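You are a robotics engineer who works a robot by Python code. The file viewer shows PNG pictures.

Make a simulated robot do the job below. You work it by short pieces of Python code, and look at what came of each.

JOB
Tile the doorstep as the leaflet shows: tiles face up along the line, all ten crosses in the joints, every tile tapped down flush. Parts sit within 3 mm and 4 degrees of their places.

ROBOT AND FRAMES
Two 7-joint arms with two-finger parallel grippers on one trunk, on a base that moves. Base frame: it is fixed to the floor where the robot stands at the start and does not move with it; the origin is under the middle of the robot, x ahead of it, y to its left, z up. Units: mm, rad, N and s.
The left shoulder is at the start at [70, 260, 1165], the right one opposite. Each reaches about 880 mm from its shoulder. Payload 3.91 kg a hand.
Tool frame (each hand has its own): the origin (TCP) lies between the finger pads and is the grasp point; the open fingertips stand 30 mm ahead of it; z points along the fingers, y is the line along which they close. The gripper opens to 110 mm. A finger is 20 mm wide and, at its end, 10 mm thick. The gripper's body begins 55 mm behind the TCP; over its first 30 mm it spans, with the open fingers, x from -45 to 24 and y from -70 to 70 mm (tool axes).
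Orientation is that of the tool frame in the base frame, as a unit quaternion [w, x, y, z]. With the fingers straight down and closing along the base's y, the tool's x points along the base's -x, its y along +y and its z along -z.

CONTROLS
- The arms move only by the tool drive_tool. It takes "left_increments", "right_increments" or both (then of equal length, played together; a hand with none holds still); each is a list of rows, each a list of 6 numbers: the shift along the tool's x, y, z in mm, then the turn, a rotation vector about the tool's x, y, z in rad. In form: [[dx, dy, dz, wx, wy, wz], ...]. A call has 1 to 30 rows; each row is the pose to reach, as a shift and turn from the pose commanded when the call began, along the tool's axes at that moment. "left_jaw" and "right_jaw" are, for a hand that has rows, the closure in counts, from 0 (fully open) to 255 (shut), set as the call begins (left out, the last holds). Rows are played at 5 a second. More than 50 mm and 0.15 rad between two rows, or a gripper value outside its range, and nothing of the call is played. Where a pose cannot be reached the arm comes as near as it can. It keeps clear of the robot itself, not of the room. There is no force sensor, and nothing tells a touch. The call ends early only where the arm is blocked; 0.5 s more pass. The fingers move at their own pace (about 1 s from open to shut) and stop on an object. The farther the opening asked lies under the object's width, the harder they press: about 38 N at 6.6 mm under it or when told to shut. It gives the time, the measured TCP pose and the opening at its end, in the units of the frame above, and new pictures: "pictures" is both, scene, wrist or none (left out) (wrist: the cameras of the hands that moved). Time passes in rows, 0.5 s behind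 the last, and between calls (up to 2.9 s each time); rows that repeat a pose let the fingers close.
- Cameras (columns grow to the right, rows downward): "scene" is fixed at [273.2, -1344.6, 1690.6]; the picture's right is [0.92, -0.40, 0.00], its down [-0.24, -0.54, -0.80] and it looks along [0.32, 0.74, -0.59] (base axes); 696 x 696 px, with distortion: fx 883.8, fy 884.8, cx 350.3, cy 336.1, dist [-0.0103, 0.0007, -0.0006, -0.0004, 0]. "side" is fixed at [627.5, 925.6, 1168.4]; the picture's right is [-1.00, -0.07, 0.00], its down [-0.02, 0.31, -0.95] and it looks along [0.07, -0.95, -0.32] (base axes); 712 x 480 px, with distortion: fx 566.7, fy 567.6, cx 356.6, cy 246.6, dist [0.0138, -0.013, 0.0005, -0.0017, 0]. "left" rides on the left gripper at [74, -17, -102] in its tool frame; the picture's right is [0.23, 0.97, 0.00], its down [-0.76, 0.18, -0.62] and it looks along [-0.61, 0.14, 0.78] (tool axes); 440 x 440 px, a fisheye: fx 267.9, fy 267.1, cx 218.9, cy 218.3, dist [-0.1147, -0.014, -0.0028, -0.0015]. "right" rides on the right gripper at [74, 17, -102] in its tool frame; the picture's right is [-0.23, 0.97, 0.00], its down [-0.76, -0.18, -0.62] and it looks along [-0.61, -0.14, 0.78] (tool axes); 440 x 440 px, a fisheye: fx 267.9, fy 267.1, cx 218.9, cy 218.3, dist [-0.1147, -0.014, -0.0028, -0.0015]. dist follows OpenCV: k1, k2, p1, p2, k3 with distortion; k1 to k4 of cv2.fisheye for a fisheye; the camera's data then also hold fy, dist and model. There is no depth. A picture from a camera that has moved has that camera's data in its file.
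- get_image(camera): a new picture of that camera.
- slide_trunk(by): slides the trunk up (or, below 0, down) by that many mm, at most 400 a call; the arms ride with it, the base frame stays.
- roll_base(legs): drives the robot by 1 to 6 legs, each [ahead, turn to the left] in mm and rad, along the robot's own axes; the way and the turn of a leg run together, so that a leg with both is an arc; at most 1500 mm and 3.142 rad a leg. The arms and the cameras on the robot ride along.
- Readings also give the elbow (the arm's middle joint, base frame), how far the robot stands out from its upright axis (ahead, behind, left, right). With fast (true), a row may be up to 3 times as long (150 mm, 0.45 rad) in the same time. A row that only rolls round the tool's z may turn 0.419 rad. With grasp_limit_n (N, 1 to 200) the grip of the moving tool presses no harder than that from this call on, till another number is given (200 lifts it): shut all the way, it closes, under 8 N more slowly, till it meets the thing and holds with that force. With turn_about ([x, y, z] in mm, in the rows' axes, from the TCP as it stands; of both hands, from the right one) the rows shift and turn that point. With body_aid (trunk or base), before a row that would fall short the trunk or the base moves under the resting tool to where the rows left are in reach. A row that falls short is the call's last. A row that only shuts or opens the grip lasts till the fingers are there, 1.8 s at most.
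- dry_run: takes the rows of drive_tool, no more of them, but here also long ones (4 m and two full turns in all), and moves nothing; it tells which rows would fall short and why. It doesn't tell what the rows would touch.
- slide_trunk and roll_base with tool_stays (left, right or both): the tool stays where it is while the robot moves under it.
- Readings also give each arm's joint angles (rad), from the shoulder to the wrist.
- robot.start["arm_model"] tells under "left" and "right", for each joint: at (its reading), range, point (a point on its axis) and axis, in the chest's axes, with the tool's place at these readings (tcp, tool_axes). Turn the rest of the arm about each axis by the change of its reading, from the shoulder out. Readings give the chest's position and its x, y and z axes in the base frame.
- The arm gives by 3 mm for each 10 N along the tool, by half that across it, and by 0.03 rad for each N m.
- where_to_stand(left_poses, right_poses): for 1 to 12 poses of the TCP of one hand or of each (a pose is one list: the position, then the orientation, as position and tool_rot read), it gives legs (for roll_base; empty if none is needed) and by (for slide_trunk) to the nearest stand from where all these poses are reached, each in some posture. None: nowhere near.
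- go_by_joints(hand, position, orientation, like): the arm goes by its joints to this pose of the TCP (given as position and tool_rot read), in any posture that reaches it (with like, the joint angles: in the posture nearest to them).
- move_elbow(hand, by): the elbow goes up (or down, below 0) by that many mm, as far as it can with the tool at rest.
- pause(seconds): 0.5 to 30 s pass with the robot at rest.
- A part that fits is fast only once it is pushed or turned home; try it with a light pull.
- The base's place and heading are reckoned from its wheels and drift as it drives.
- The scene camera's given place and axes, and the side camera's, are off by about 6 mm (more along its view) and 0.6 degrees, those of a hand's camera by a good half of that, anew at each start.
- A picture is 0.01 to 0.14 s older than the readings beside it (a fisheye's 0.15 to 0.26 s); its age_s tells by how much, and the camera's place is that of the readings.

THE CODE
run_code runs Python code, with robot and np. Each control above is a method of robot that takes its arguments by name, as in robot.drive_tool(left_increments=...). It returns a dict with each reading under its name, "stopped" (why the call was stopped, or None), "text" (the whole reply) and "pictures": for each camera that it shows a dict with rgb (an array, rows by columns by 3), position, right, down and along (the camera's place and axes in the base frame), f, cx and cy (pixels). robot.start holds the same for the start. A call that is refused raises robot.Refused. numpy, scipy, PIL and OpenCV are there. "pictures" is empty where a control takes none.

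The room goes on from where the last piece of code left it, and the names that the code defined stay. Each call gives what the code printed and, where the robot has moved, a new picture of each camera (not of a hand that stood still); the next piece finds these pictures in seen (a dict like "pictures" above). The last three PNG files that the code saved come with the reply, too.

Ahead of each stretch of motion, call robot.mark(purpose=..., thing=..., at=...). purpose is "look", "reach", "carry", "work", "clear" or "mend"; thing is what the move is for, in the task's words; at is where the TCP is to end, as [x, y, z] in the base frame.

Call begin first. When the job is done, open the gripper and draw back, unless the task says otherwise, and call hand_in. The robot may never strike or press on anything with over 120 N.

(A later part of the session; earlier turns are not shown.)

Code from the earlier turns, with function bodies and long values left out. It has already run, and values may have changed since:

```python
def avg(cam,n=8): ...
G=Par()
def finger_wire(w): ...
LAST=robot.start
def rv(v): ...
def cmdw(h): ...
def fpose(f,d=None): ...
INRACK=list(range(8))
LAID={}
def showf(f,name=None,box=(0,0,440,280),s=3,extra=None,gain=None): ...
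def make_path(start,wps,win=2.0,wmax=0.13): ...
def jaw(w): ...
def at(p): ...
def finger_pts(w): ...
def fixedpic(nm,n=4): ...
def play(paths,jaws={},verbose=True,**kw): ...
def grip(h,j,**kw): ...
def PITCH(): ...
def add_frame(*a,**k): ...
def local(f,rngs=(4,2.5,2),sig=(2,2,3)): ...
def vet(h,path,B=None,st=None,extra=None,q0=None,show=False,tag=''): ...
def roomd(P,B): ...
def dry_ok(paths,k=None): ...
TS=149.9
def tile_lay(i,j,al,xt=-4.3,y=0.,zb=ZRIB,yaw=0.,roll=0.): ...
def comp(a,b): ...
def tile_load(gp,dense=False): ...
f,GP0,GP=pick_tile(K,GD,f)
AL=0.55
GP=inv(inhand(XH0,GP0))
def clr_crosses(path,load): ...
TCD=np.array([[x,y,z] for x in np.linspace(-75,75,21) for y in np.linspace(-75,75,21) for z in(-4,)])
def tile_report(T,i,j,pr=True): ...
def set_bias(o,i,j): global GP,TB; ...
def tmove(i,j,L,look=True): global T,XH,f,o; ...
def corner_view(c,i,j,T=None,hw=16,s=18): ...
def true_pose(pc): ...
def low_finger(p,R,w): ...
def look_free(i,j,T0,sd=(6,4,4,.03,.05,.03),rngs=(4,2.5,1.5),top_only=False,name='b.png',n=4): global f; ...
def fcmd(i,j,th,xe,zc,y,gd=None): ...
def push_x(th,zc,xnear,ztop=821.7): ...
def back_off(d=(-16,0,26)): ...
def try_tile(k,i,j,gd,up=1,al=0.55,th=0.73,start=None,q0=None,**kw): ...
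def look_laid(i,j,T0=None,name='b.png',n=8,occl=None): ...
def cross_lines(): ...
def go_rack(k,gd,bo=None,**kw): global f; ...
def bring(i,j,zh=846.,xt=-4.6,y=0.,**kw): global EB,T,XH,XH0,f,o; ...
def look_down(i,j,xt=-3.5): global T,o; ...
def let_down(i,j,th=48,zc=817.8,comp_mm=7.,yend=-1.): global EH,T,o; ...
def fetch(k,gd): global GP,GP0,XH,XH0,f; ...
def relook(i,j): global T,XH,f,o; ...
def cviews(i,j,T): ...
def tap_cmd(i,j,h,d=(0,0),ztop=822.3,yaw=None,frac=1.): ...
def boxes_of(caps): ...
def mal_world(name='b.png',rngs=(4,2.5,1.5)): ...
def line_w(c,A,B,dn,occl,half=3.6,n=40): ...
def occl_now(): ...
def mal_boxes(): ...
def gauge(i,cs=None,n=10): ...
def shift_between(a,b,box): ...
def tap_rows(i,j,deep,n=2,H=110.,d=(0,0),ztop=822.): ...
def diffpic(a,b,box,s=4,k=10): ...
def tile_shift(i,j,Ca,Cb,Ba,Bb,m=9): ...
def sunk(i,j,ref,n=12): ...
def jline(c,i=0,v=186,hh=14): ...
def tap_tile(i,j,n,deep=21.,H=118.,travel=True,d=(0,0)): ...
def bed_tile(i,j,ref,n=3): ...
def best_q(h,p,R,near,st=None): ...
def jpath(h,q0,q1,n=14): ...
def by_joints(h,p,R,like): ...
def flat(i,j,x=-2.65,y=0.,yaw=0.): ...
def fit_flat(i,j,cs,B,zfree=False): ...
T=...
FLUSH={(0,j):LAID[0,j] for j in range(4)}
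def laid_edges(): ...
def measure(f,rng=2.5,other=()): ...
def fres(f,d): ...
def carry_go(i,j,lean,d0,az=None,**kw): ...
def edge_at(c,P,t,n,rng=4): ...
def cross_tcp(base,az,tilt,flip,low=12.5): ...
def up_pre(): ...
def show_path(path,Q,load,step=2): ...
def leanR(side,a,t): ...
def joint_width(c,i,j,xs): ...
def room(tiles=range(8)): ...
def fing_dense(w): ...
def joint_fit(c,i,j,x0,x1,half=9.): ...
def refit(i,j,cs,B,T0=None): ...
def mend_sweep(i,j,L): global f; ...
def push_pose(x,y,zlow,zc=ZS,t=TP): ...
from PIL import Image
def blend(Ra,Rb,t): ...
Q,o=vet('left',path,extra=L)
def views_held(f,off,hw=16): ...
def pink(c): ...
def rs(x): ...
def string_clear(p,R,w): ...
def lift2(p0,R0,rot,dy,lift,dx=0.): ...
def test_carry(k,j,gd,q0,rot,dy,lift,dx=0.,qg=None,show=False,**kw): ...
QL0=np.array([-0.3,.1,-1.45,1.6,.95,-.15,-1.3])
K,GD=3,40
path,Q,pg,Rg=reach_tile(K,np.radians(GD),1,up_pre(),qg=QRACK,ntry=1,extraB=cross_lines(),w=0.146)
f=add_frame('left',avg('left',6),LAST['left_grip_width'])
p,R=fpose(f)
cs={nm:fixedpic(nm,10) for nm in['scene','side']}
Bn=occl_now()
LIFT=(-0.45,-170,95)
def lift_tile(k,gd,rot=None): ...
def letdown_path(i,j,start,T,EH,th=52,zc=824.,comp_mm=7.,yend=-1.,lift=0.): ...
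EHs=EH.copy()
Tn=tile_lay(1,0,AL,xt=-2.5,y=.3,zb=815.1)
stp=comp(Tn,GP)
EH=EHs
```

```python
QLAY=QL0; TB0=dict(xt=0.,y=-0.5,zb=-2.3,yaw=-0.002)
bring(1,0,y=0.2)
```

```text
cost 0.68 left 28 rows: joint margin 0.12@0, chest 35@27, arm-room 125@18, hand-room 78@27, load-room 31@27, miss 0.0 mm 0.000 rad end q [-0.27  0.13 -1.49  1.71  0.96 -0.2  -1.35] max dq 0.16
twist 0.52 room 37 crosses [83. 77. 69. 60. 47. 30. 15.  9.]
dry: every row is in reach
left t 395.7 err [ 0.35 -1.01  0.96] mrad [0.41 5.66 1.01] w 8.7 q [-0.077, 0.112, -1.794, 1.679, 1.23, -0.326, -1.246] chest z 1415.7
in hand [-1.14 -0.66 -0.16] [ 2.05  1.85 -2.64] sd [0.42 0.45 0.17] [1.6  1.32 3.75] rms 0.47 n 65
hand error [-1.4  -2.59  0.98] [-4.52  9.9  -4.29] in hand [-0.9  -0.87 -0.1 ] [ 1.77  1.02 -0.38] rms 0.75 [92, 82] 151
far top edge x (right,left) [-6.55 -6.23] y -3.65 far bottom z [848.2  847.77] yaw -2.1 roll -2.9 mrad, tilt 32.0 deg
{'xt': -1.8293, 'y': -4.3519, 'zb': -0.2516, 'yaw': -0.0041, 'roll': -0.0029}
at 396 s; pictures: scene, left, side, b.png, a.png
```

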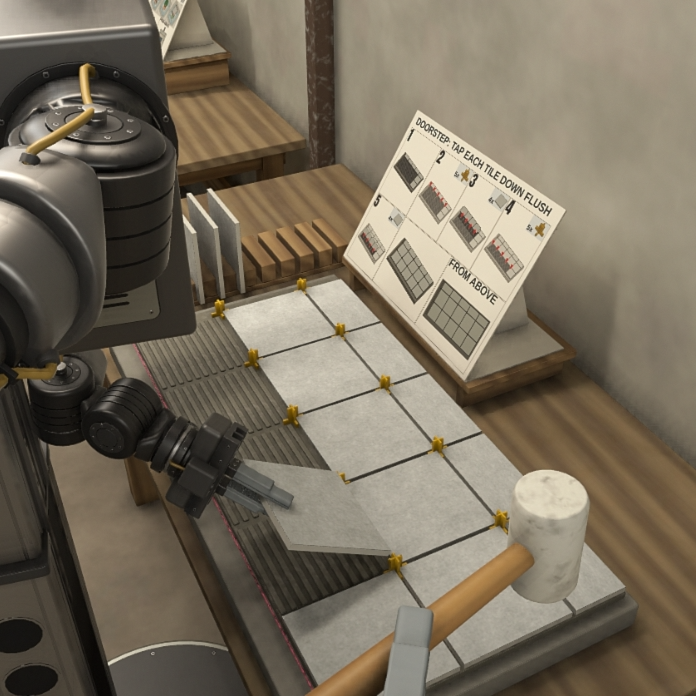

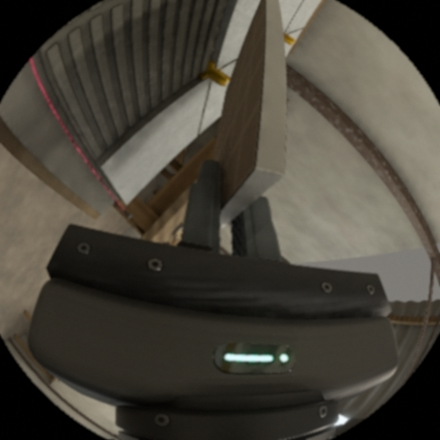

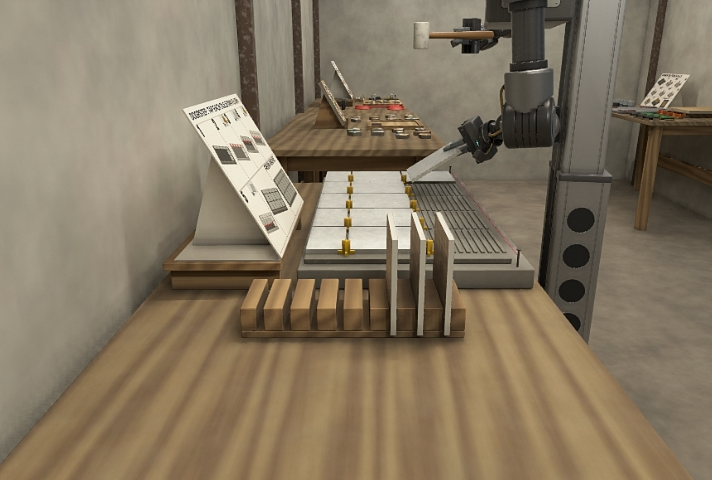

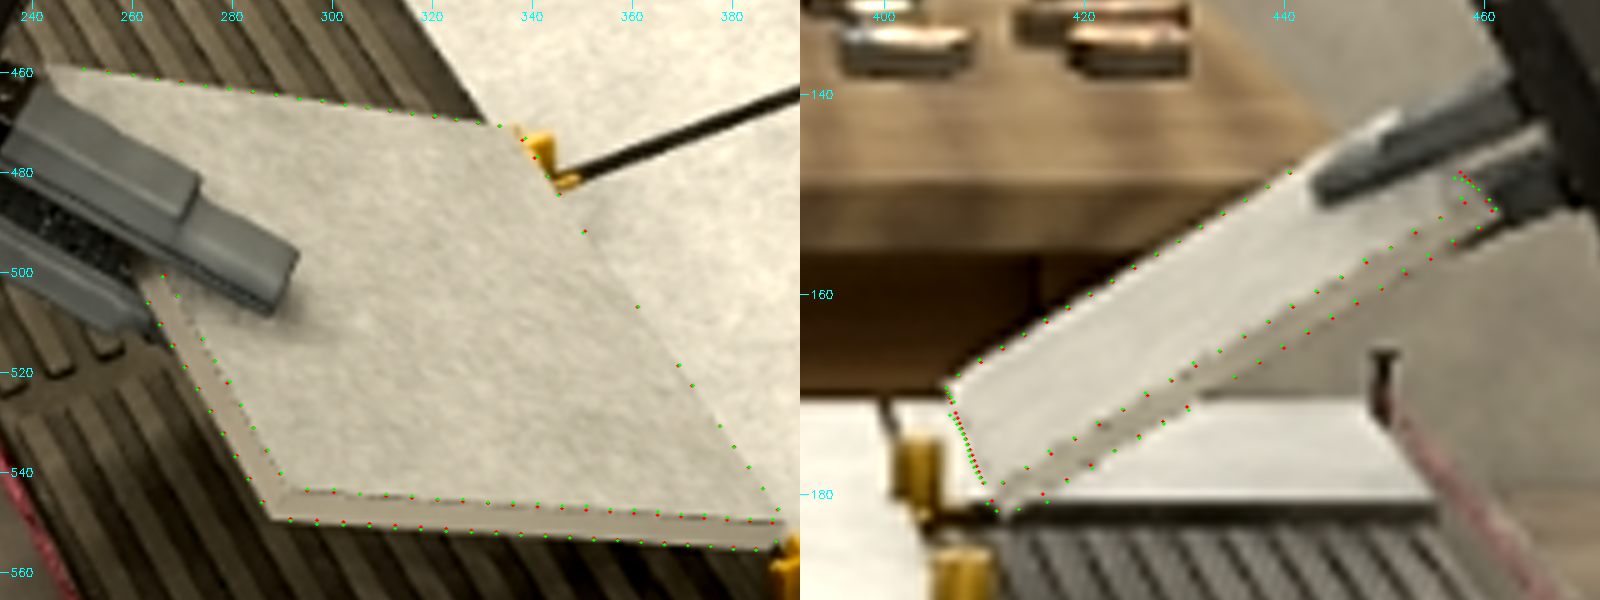

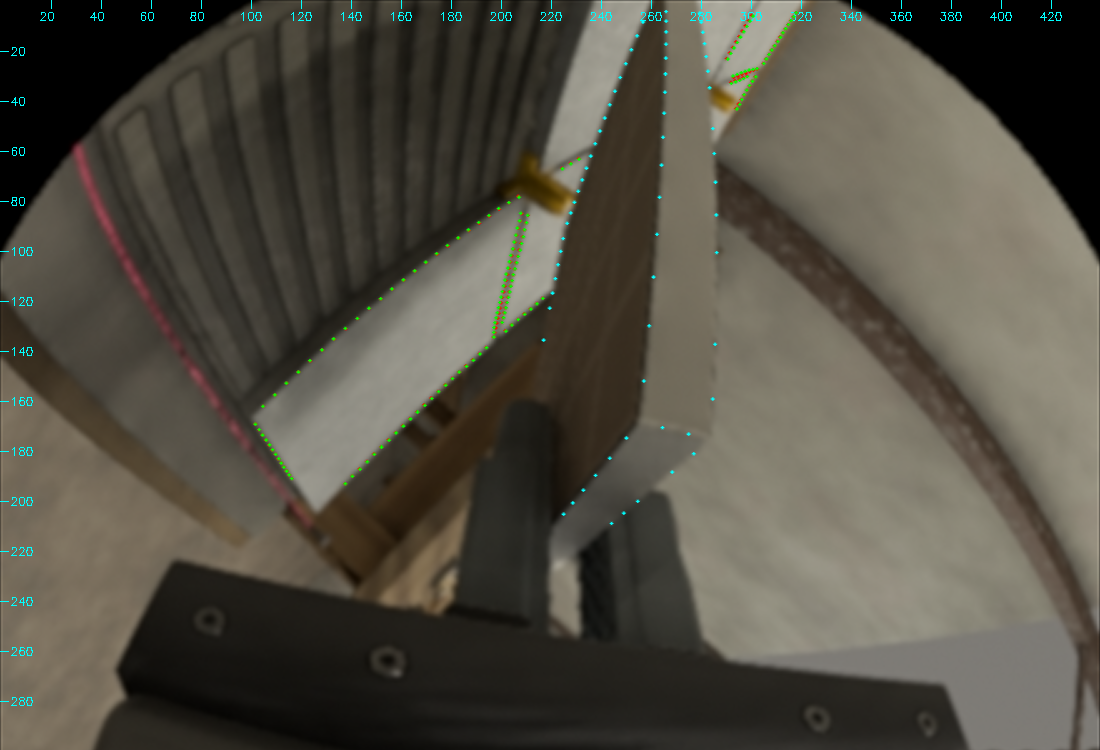

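```python
tmove(1,0,[(-5,-1.2,845.5),(-3.9,0.4,842),(-3.8,0.4,839.5)]); set_bias(o,1,0); cviews(1,0,T)
```

```text
left t 396.6 err [ 0.49 -0.78 -0.11] mrad [-0.24  4.28 -1.03] w 8.7 q [-0.11, 0.129, -1.726, 1.658, 1.159, -0.286, -1.227] chest z 1416.7
hand error [-0.54 -3.02  0.06] [-3.95  3.22 -4.9 ] in hand [-1.23 -0.27 -0.23] [ 1.05  2.26 -1.74] rms 0.73 [87, 77] 139
far top edge x (right,left) [-2.99 -2.78] y 0.26 far bottom z [839.32 839.14] yaw -1.4 roll -1.2 mrad, tilt 31.7 deg
{'xt': -0.9498, 'y': -4.4861, 'zb': -0.4561, 'yaw': -0.0056, 'roll': -0.0041}
at 397 s; pictures: scene, left, side, b.png, a.png, c.png
```

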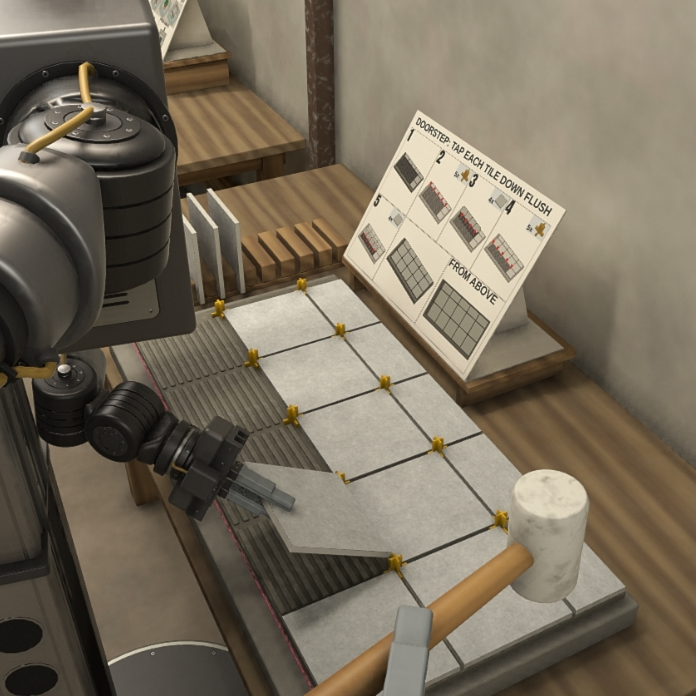

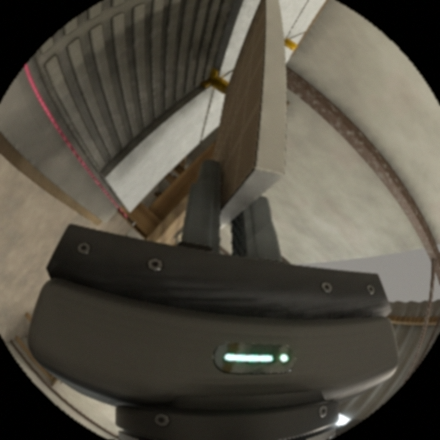

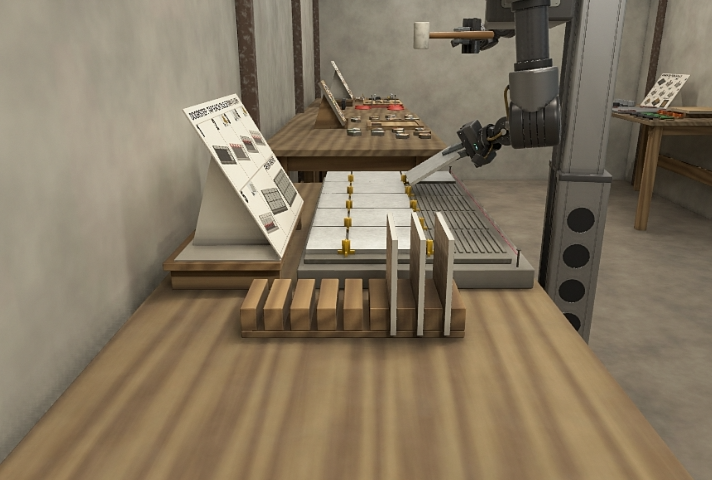

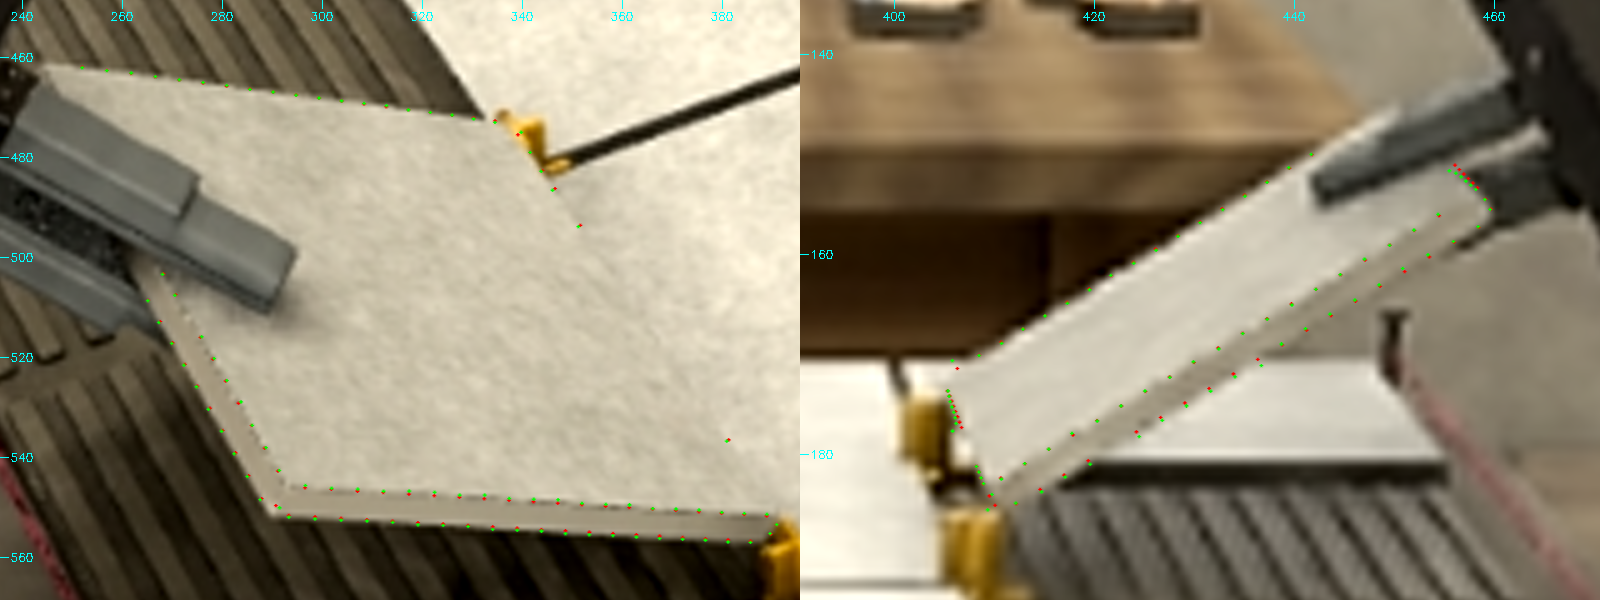

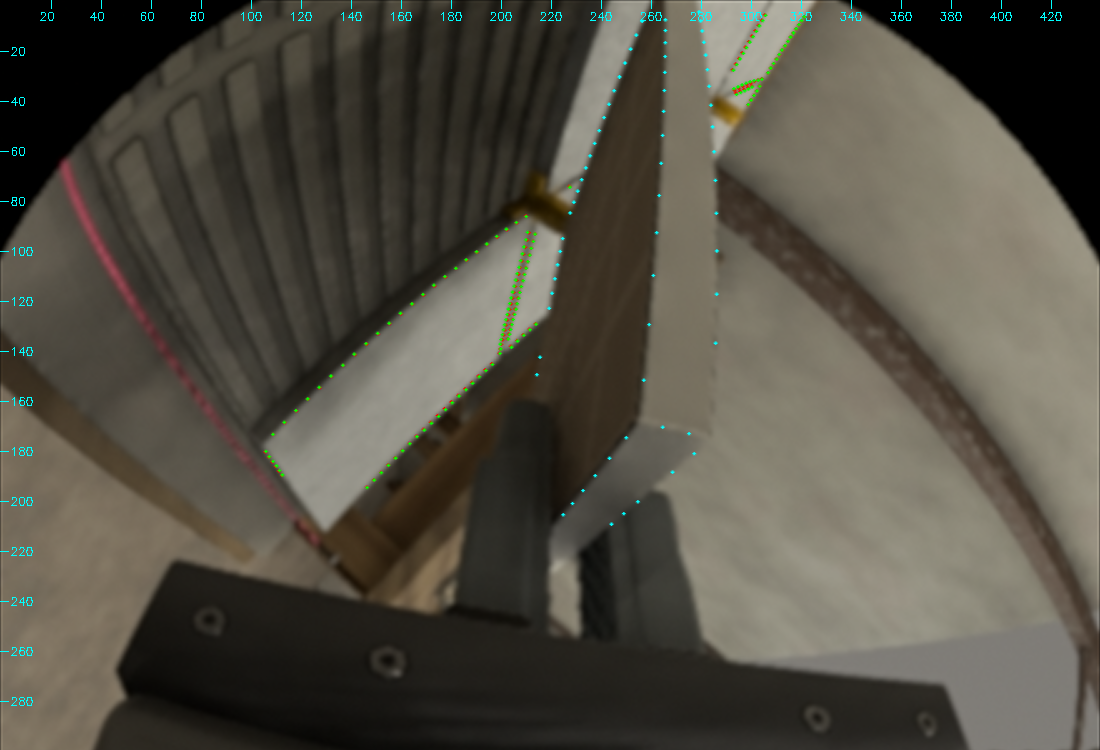

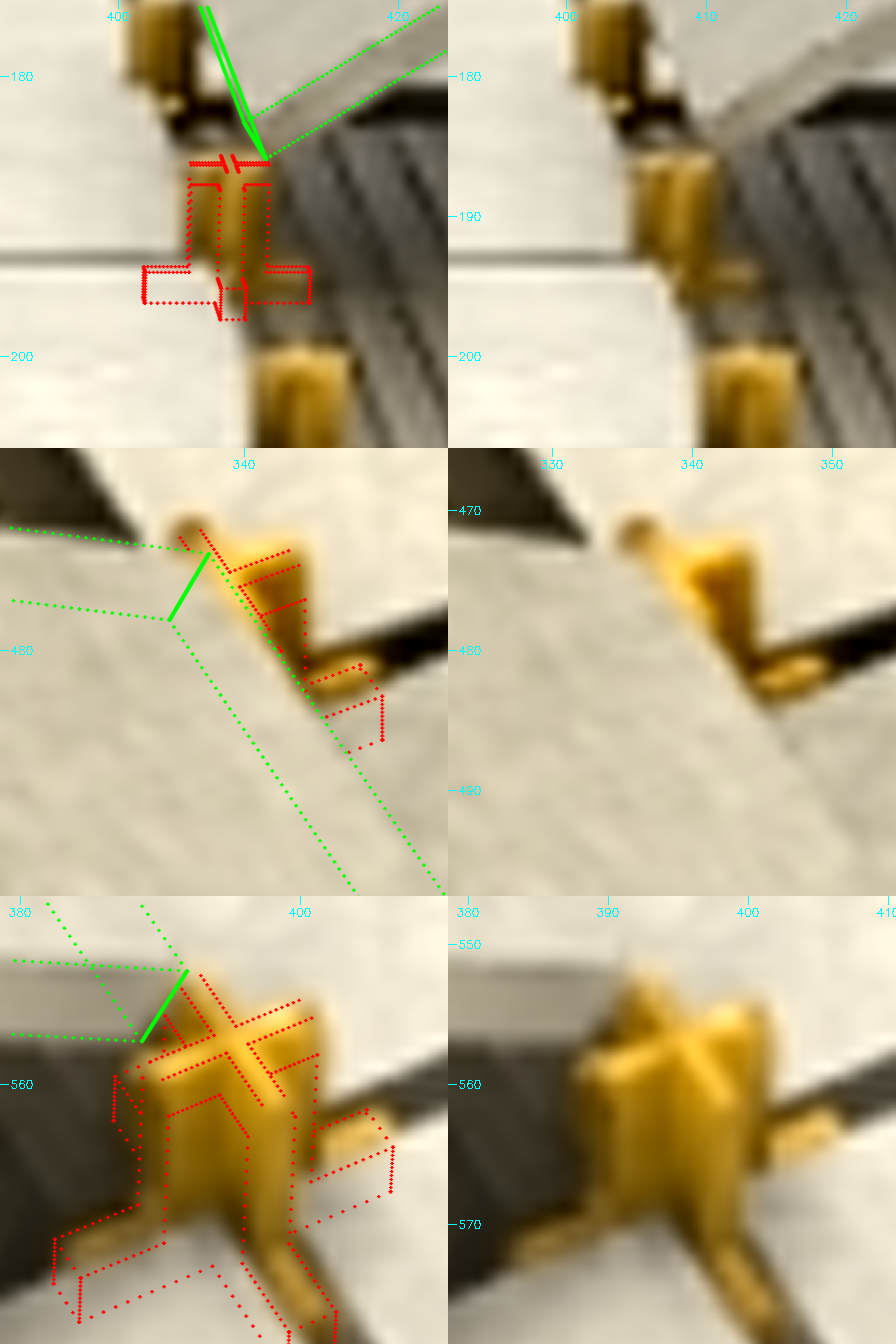

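```python
EHf=G.v[f['key']].copy()
tmove(1,0,[(-3.6,0.35,837),(-3.9,0.35,833),(-3.9,0.35,828),(-3.8,0.35,823),(-3.7,0.35,820)]); cviews(1,0,T)
```

```text
left t 397.8 err [ 0.52  0.18 -0.72] mrad [ 2.3   0.99 -2.64] w 8.7 q [-0.115, 0.12, -1.717, 1.574, 1.134, -0.255, -1.166] chest z 1416.7
hand error [-1.6  -4.3   0.56] [-3.22 -2.04 -6.59] in hand [-1.27  0.25 -0.49] [2.59 3.31 0.43] rms 0.73 [95, 73] 95
far top edge x (right,left) [-4.72 -4.62] y -0.23 far bottom z [820.55 820.97] yaw -0.6 roll 2.8 mrad, tilt 31.5 deg
at 398 s; pictures: scene, left, side, b.png, a.png, c.png
```

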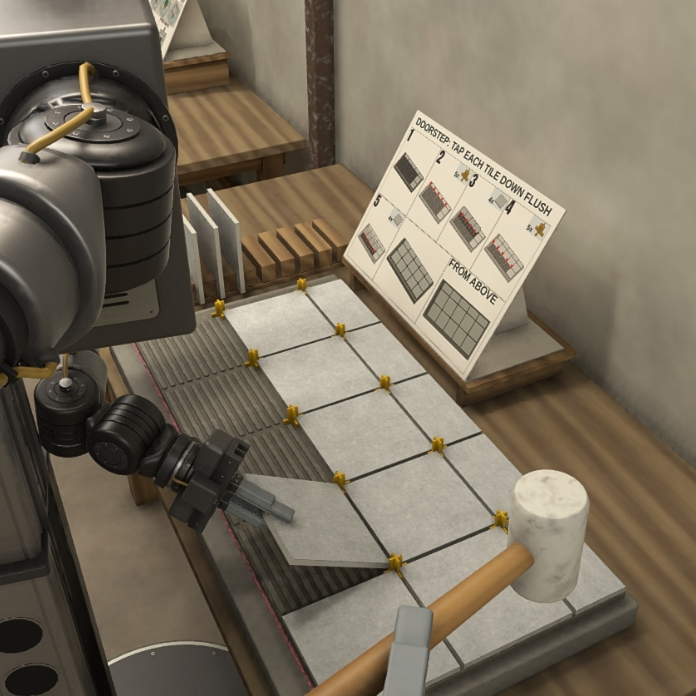

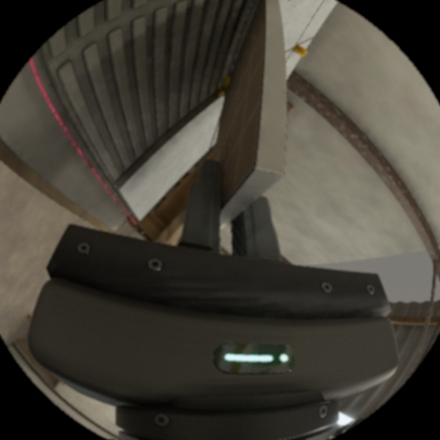

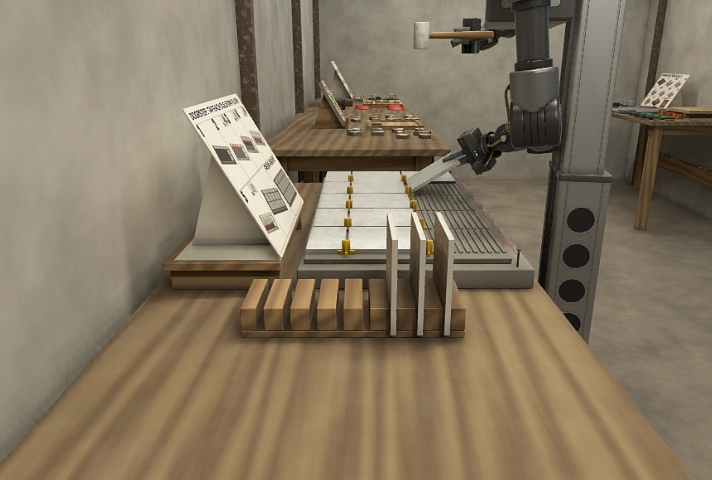

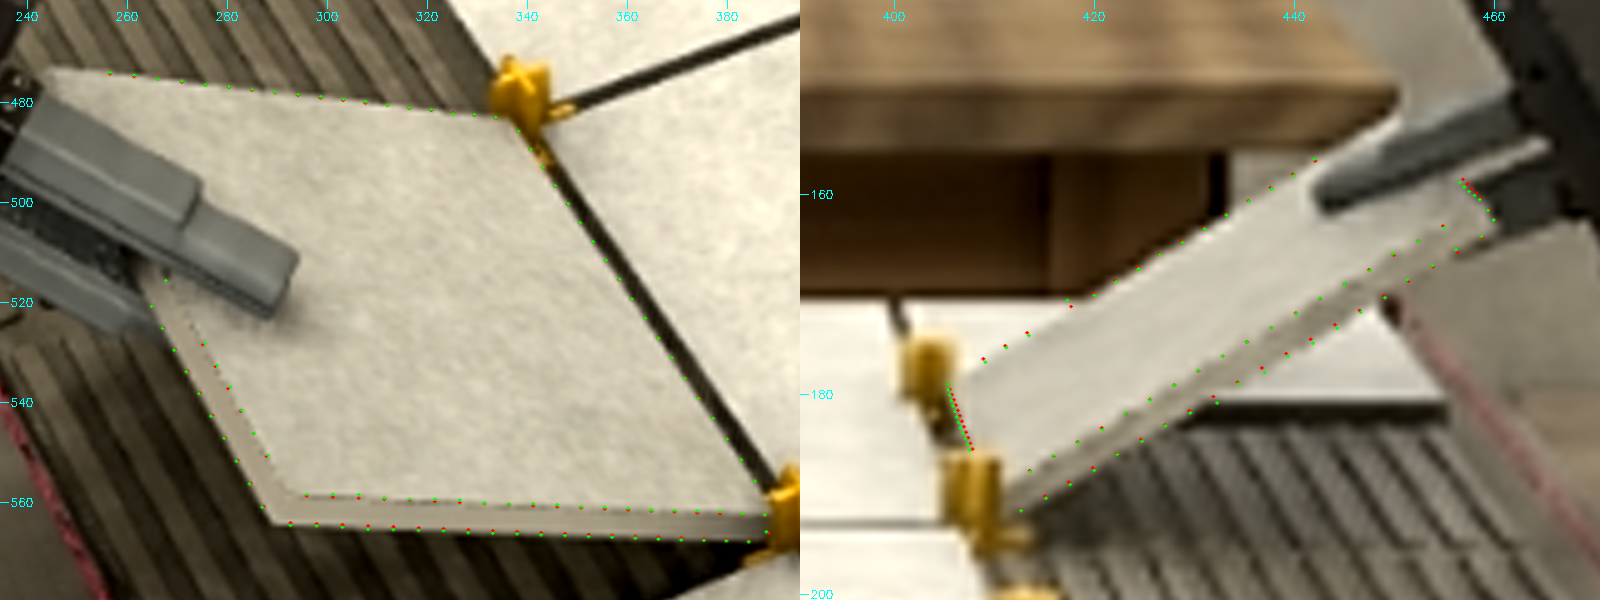

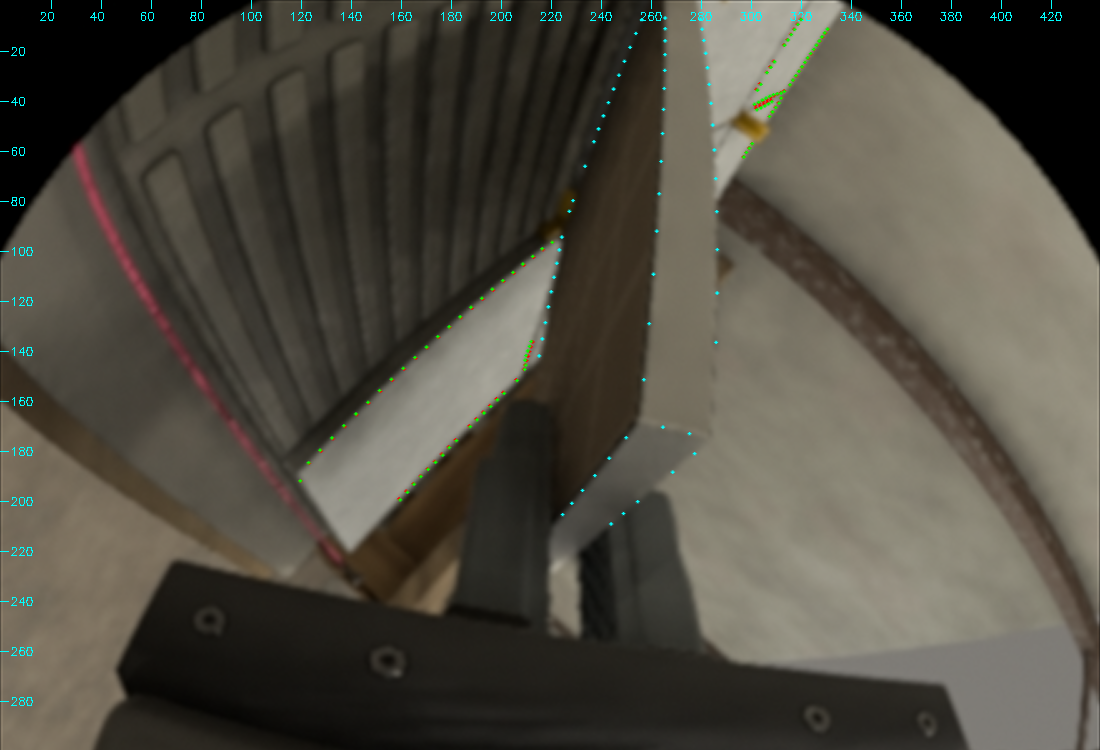

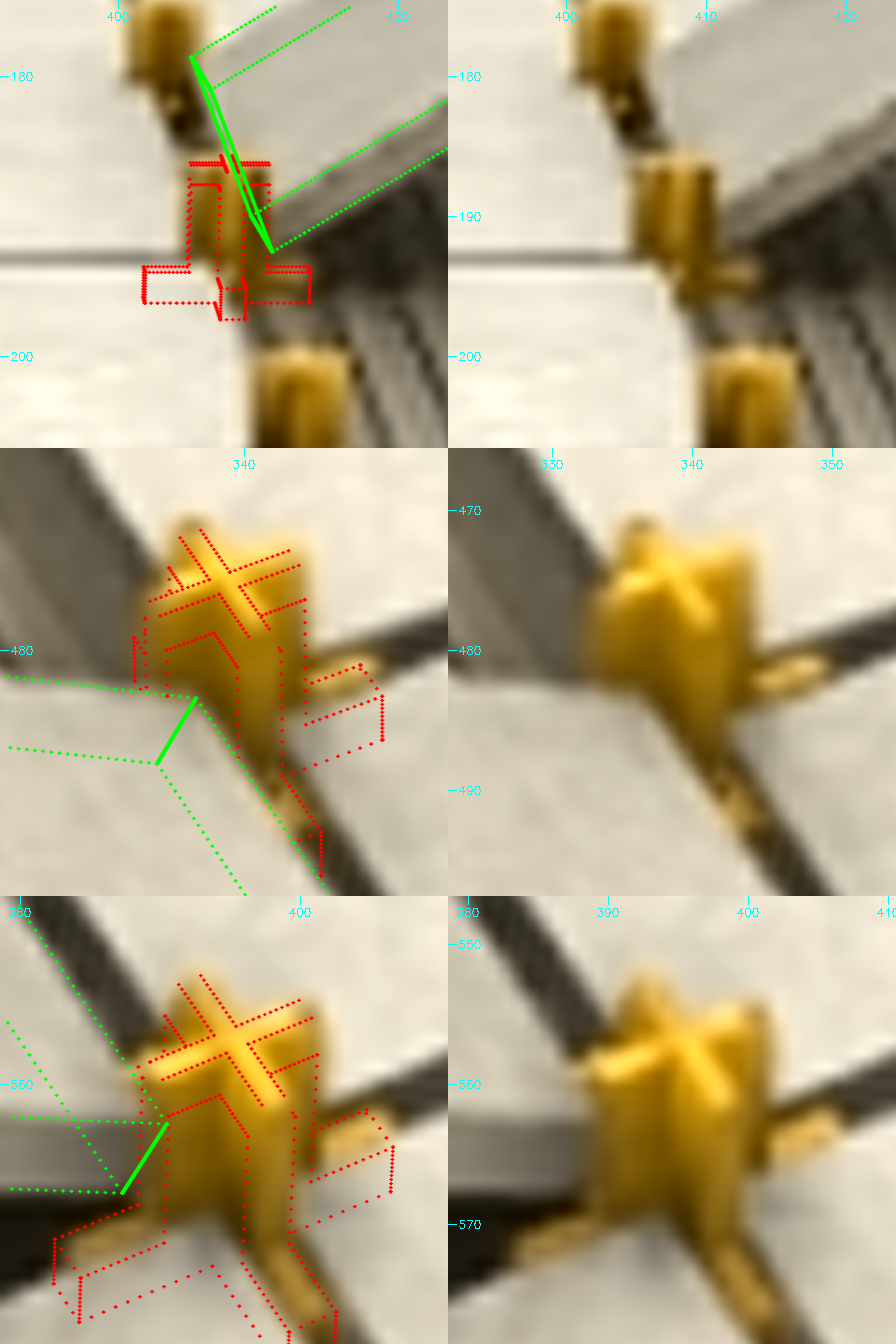

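```python
set_bias(o,1,0)
tmove(1,0,[(-3.9,0.15,818),(-3.2,0.3,816),(-2.8,0.3,814.9)]); cviews(1,0,T)
```

```text
{'xt': -1.9616, 'y': -5.0625, 'zb': 0.3717, 'yaw': -0.0062, 'roll': -0.0013}
left t 398.7 err [ 0.58 -2.19  0.82] mrad [ 2.94 -1.63 -0.54] w 8.7 q [-0.112, 0.12, -1.712, 1.555, 1.124, -0.243, -1.143] chest z 1416.8
hand error [-1.29 -3.28  0.63] [ 0.52 -1.76 -4.74] in hand [-1.35 -0.48 -0.12] [ 0.16  1.61 -4.24] rms 0.73 [94, 70] 77
far top edge x (right,left) [-2.18 -2.05] y 0.46 far bottom z [815.45 815.34] yaw -0.9 roll -0.8 mrad, tilt 31.4 deg
at 399 s; pictures: scene, left, side, b.png, a.png, c.png
```

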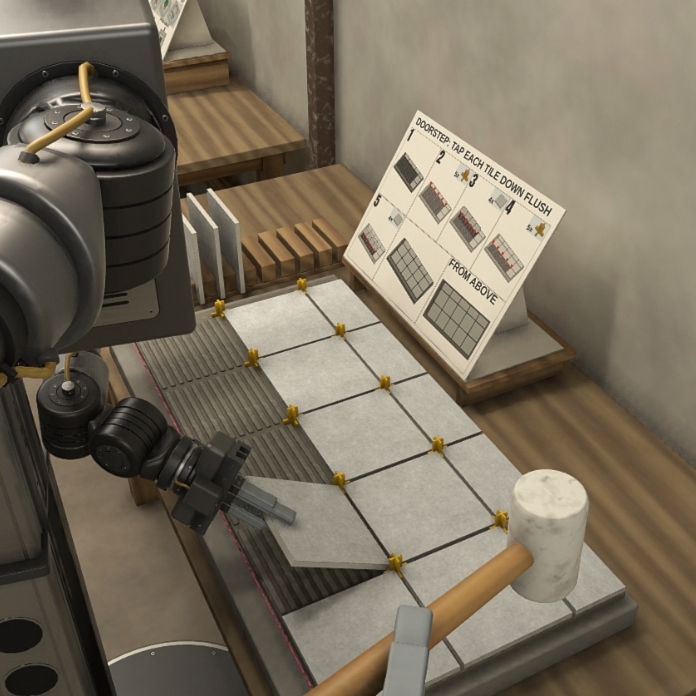

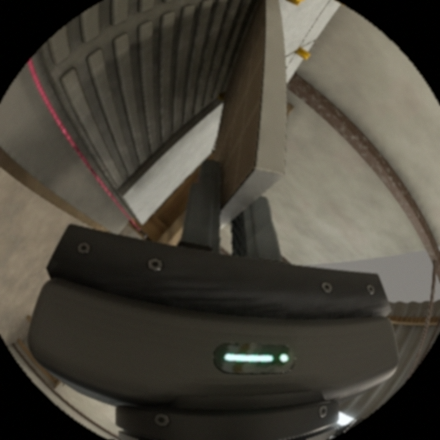

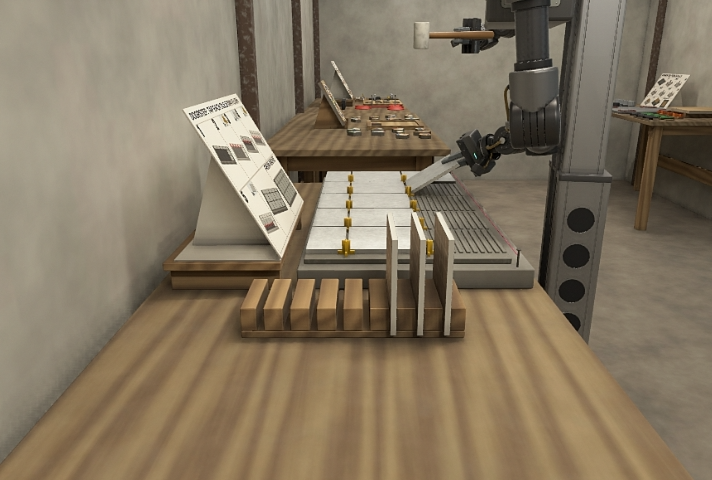

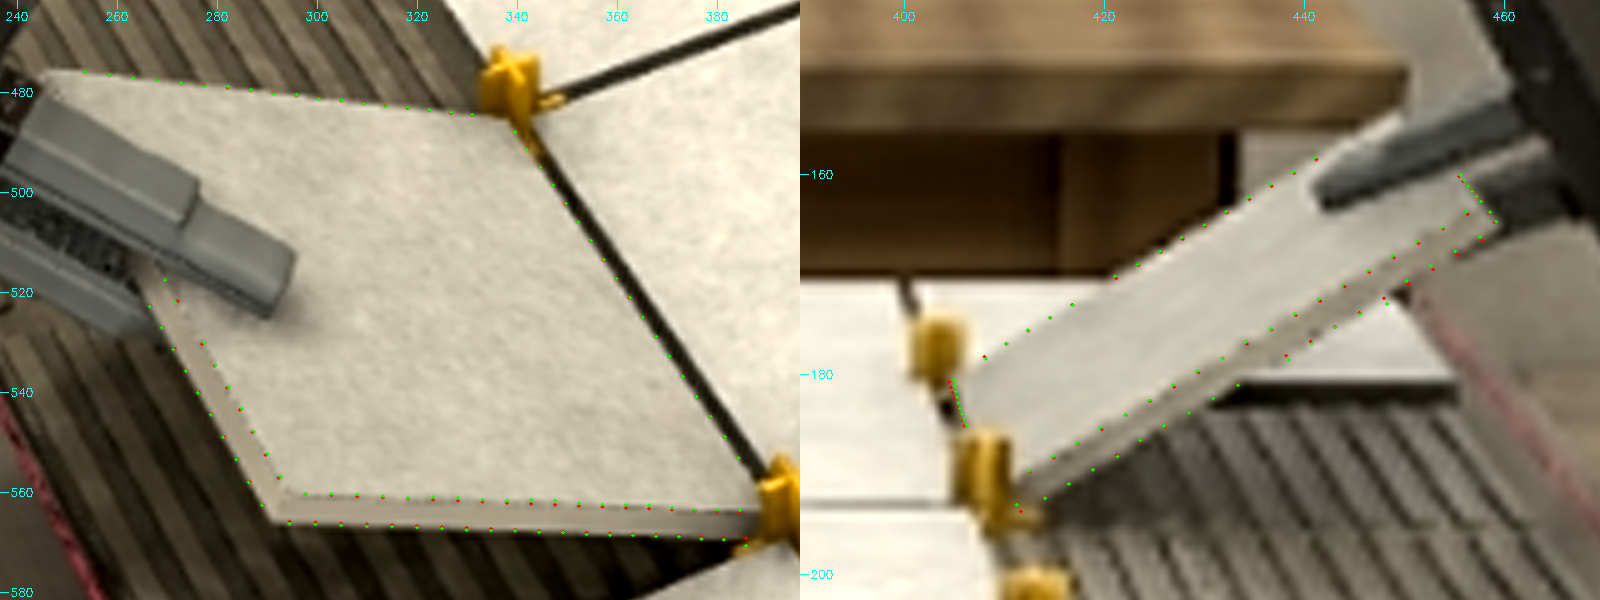

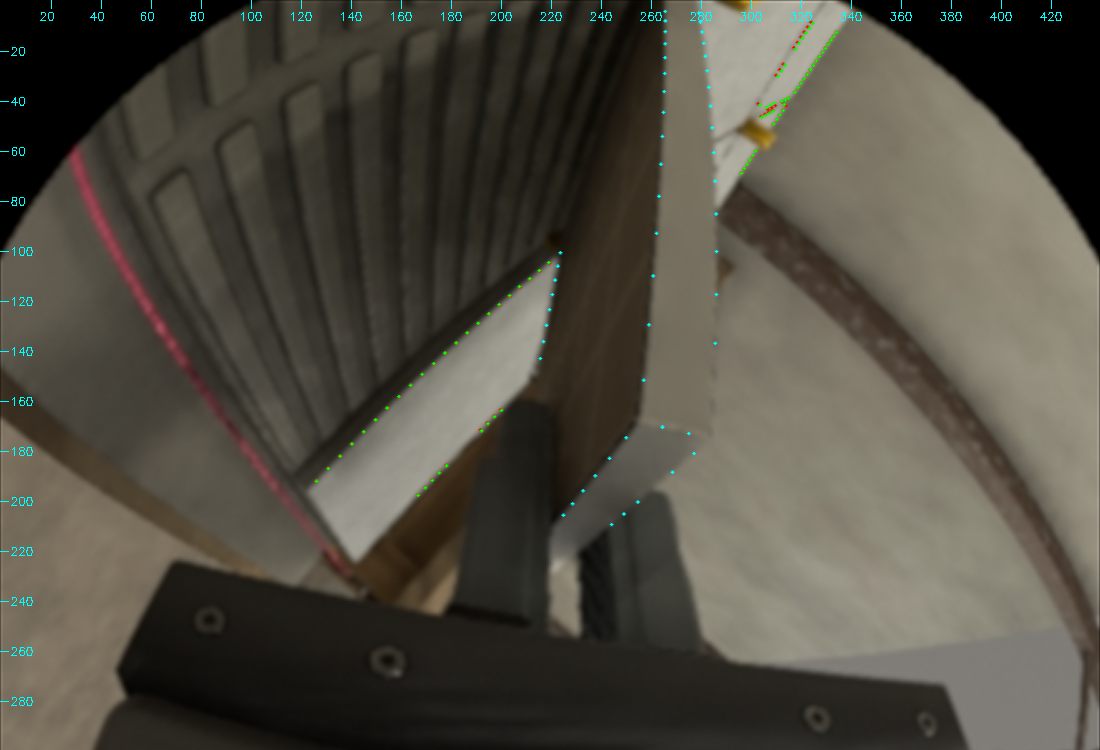

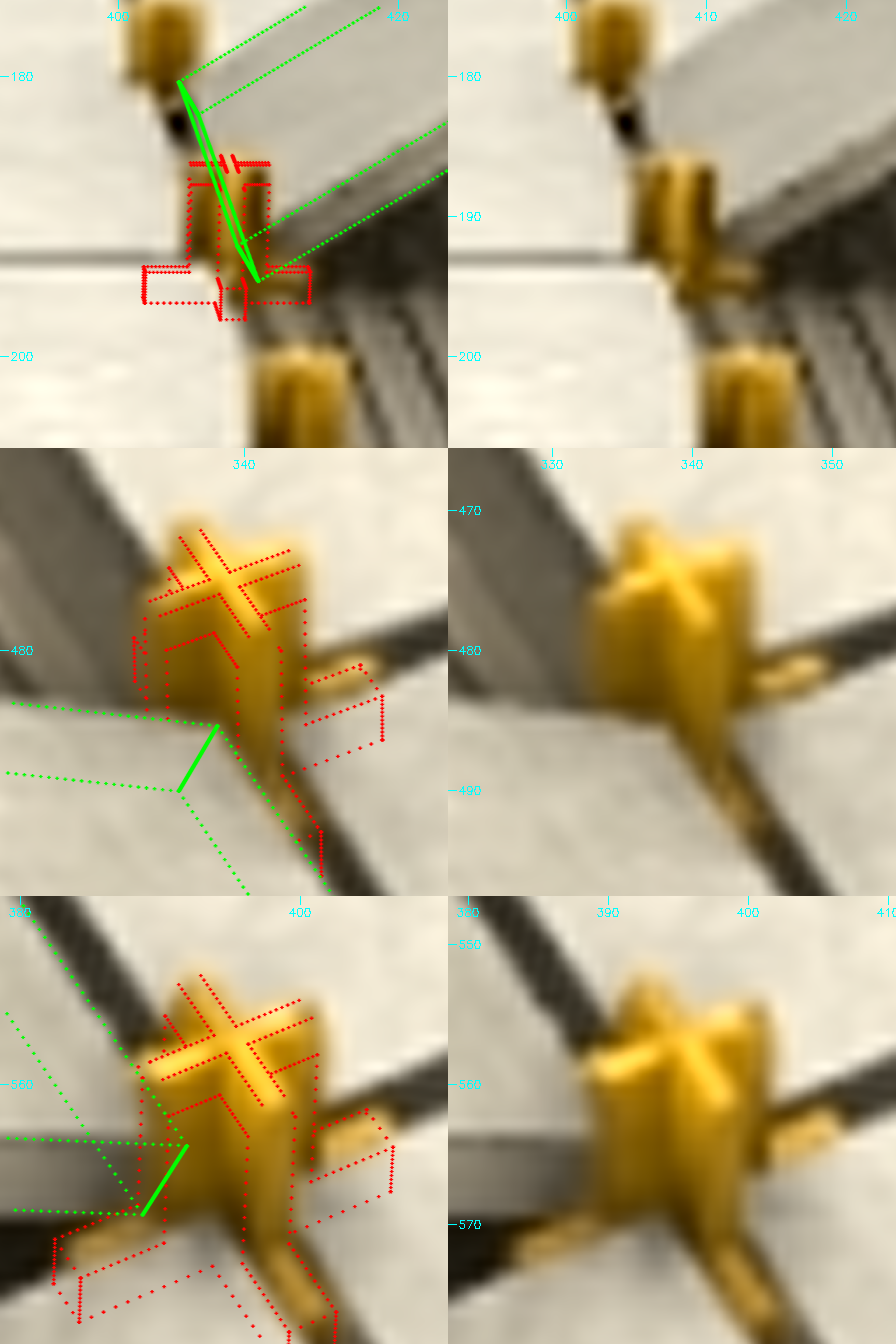

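```python
EH=np.array([-1.0,-3.3,0.7,-0.001,-0.001,-0.0047])
def let_down2(i,j,**kw):
    path=letdown_path(i,j,cmdw('left'),T,EH,**kw); vet('left',path,extra=finger_pts(110)); dry_ok({'left':path})
    robot.mark(purpose='carry',thing='tile',at=at(path[-1][0])); r=play({'left':path},{'left':0}); look_down(i,j)
let_down2(1,0,th=52,zc=824.,yend=-3.)
```

```text
after opening: lowest 819.4 corner -123.95373245897133 -3.0942778290473427 to -160.18401905341176
string [ 7.4  7.6  8.7 10.8 13.1 13.9  8.8  2.5  4.6  6.5]
left 15 rows: joint margin 0.34@0, chest 34@0, arm-room 121@5, hand-room 40@5, load-room -2@5, miss 0.0 mm 0.000 rad end q [-0.09  0.18 -1.65  1.73  0.94 -0.56 -0.95] max dq 0.10
dry: every row is in reach
left t 402.9 err [ 0.09 -2.46  1.04] mrad [-2.6  -0.63  0.51] w 109.9 q [-0.087, 0.173, -1.644, 1.735, 0.942, -0.565, -0.951] chest z 1415.2
rms 0.28 [52, 40]
far top edge x (right,left) [-2.46 -2.84] y 1.18 far bottom z [814.45 814.28] yaw 2.5 roll -1.2 mrad, tilt 0.2 deg
local [ 0.29 -2.78  0.28] [-4.57 -1.56 -1.01] sd [0.29 0.64 0.28] rms 0.94 n 199
(np.float64(823.5187059057872), array([-314.15,   74.75,  829.68]))
at 403 s; pictures: scene, left, side, b.png
```

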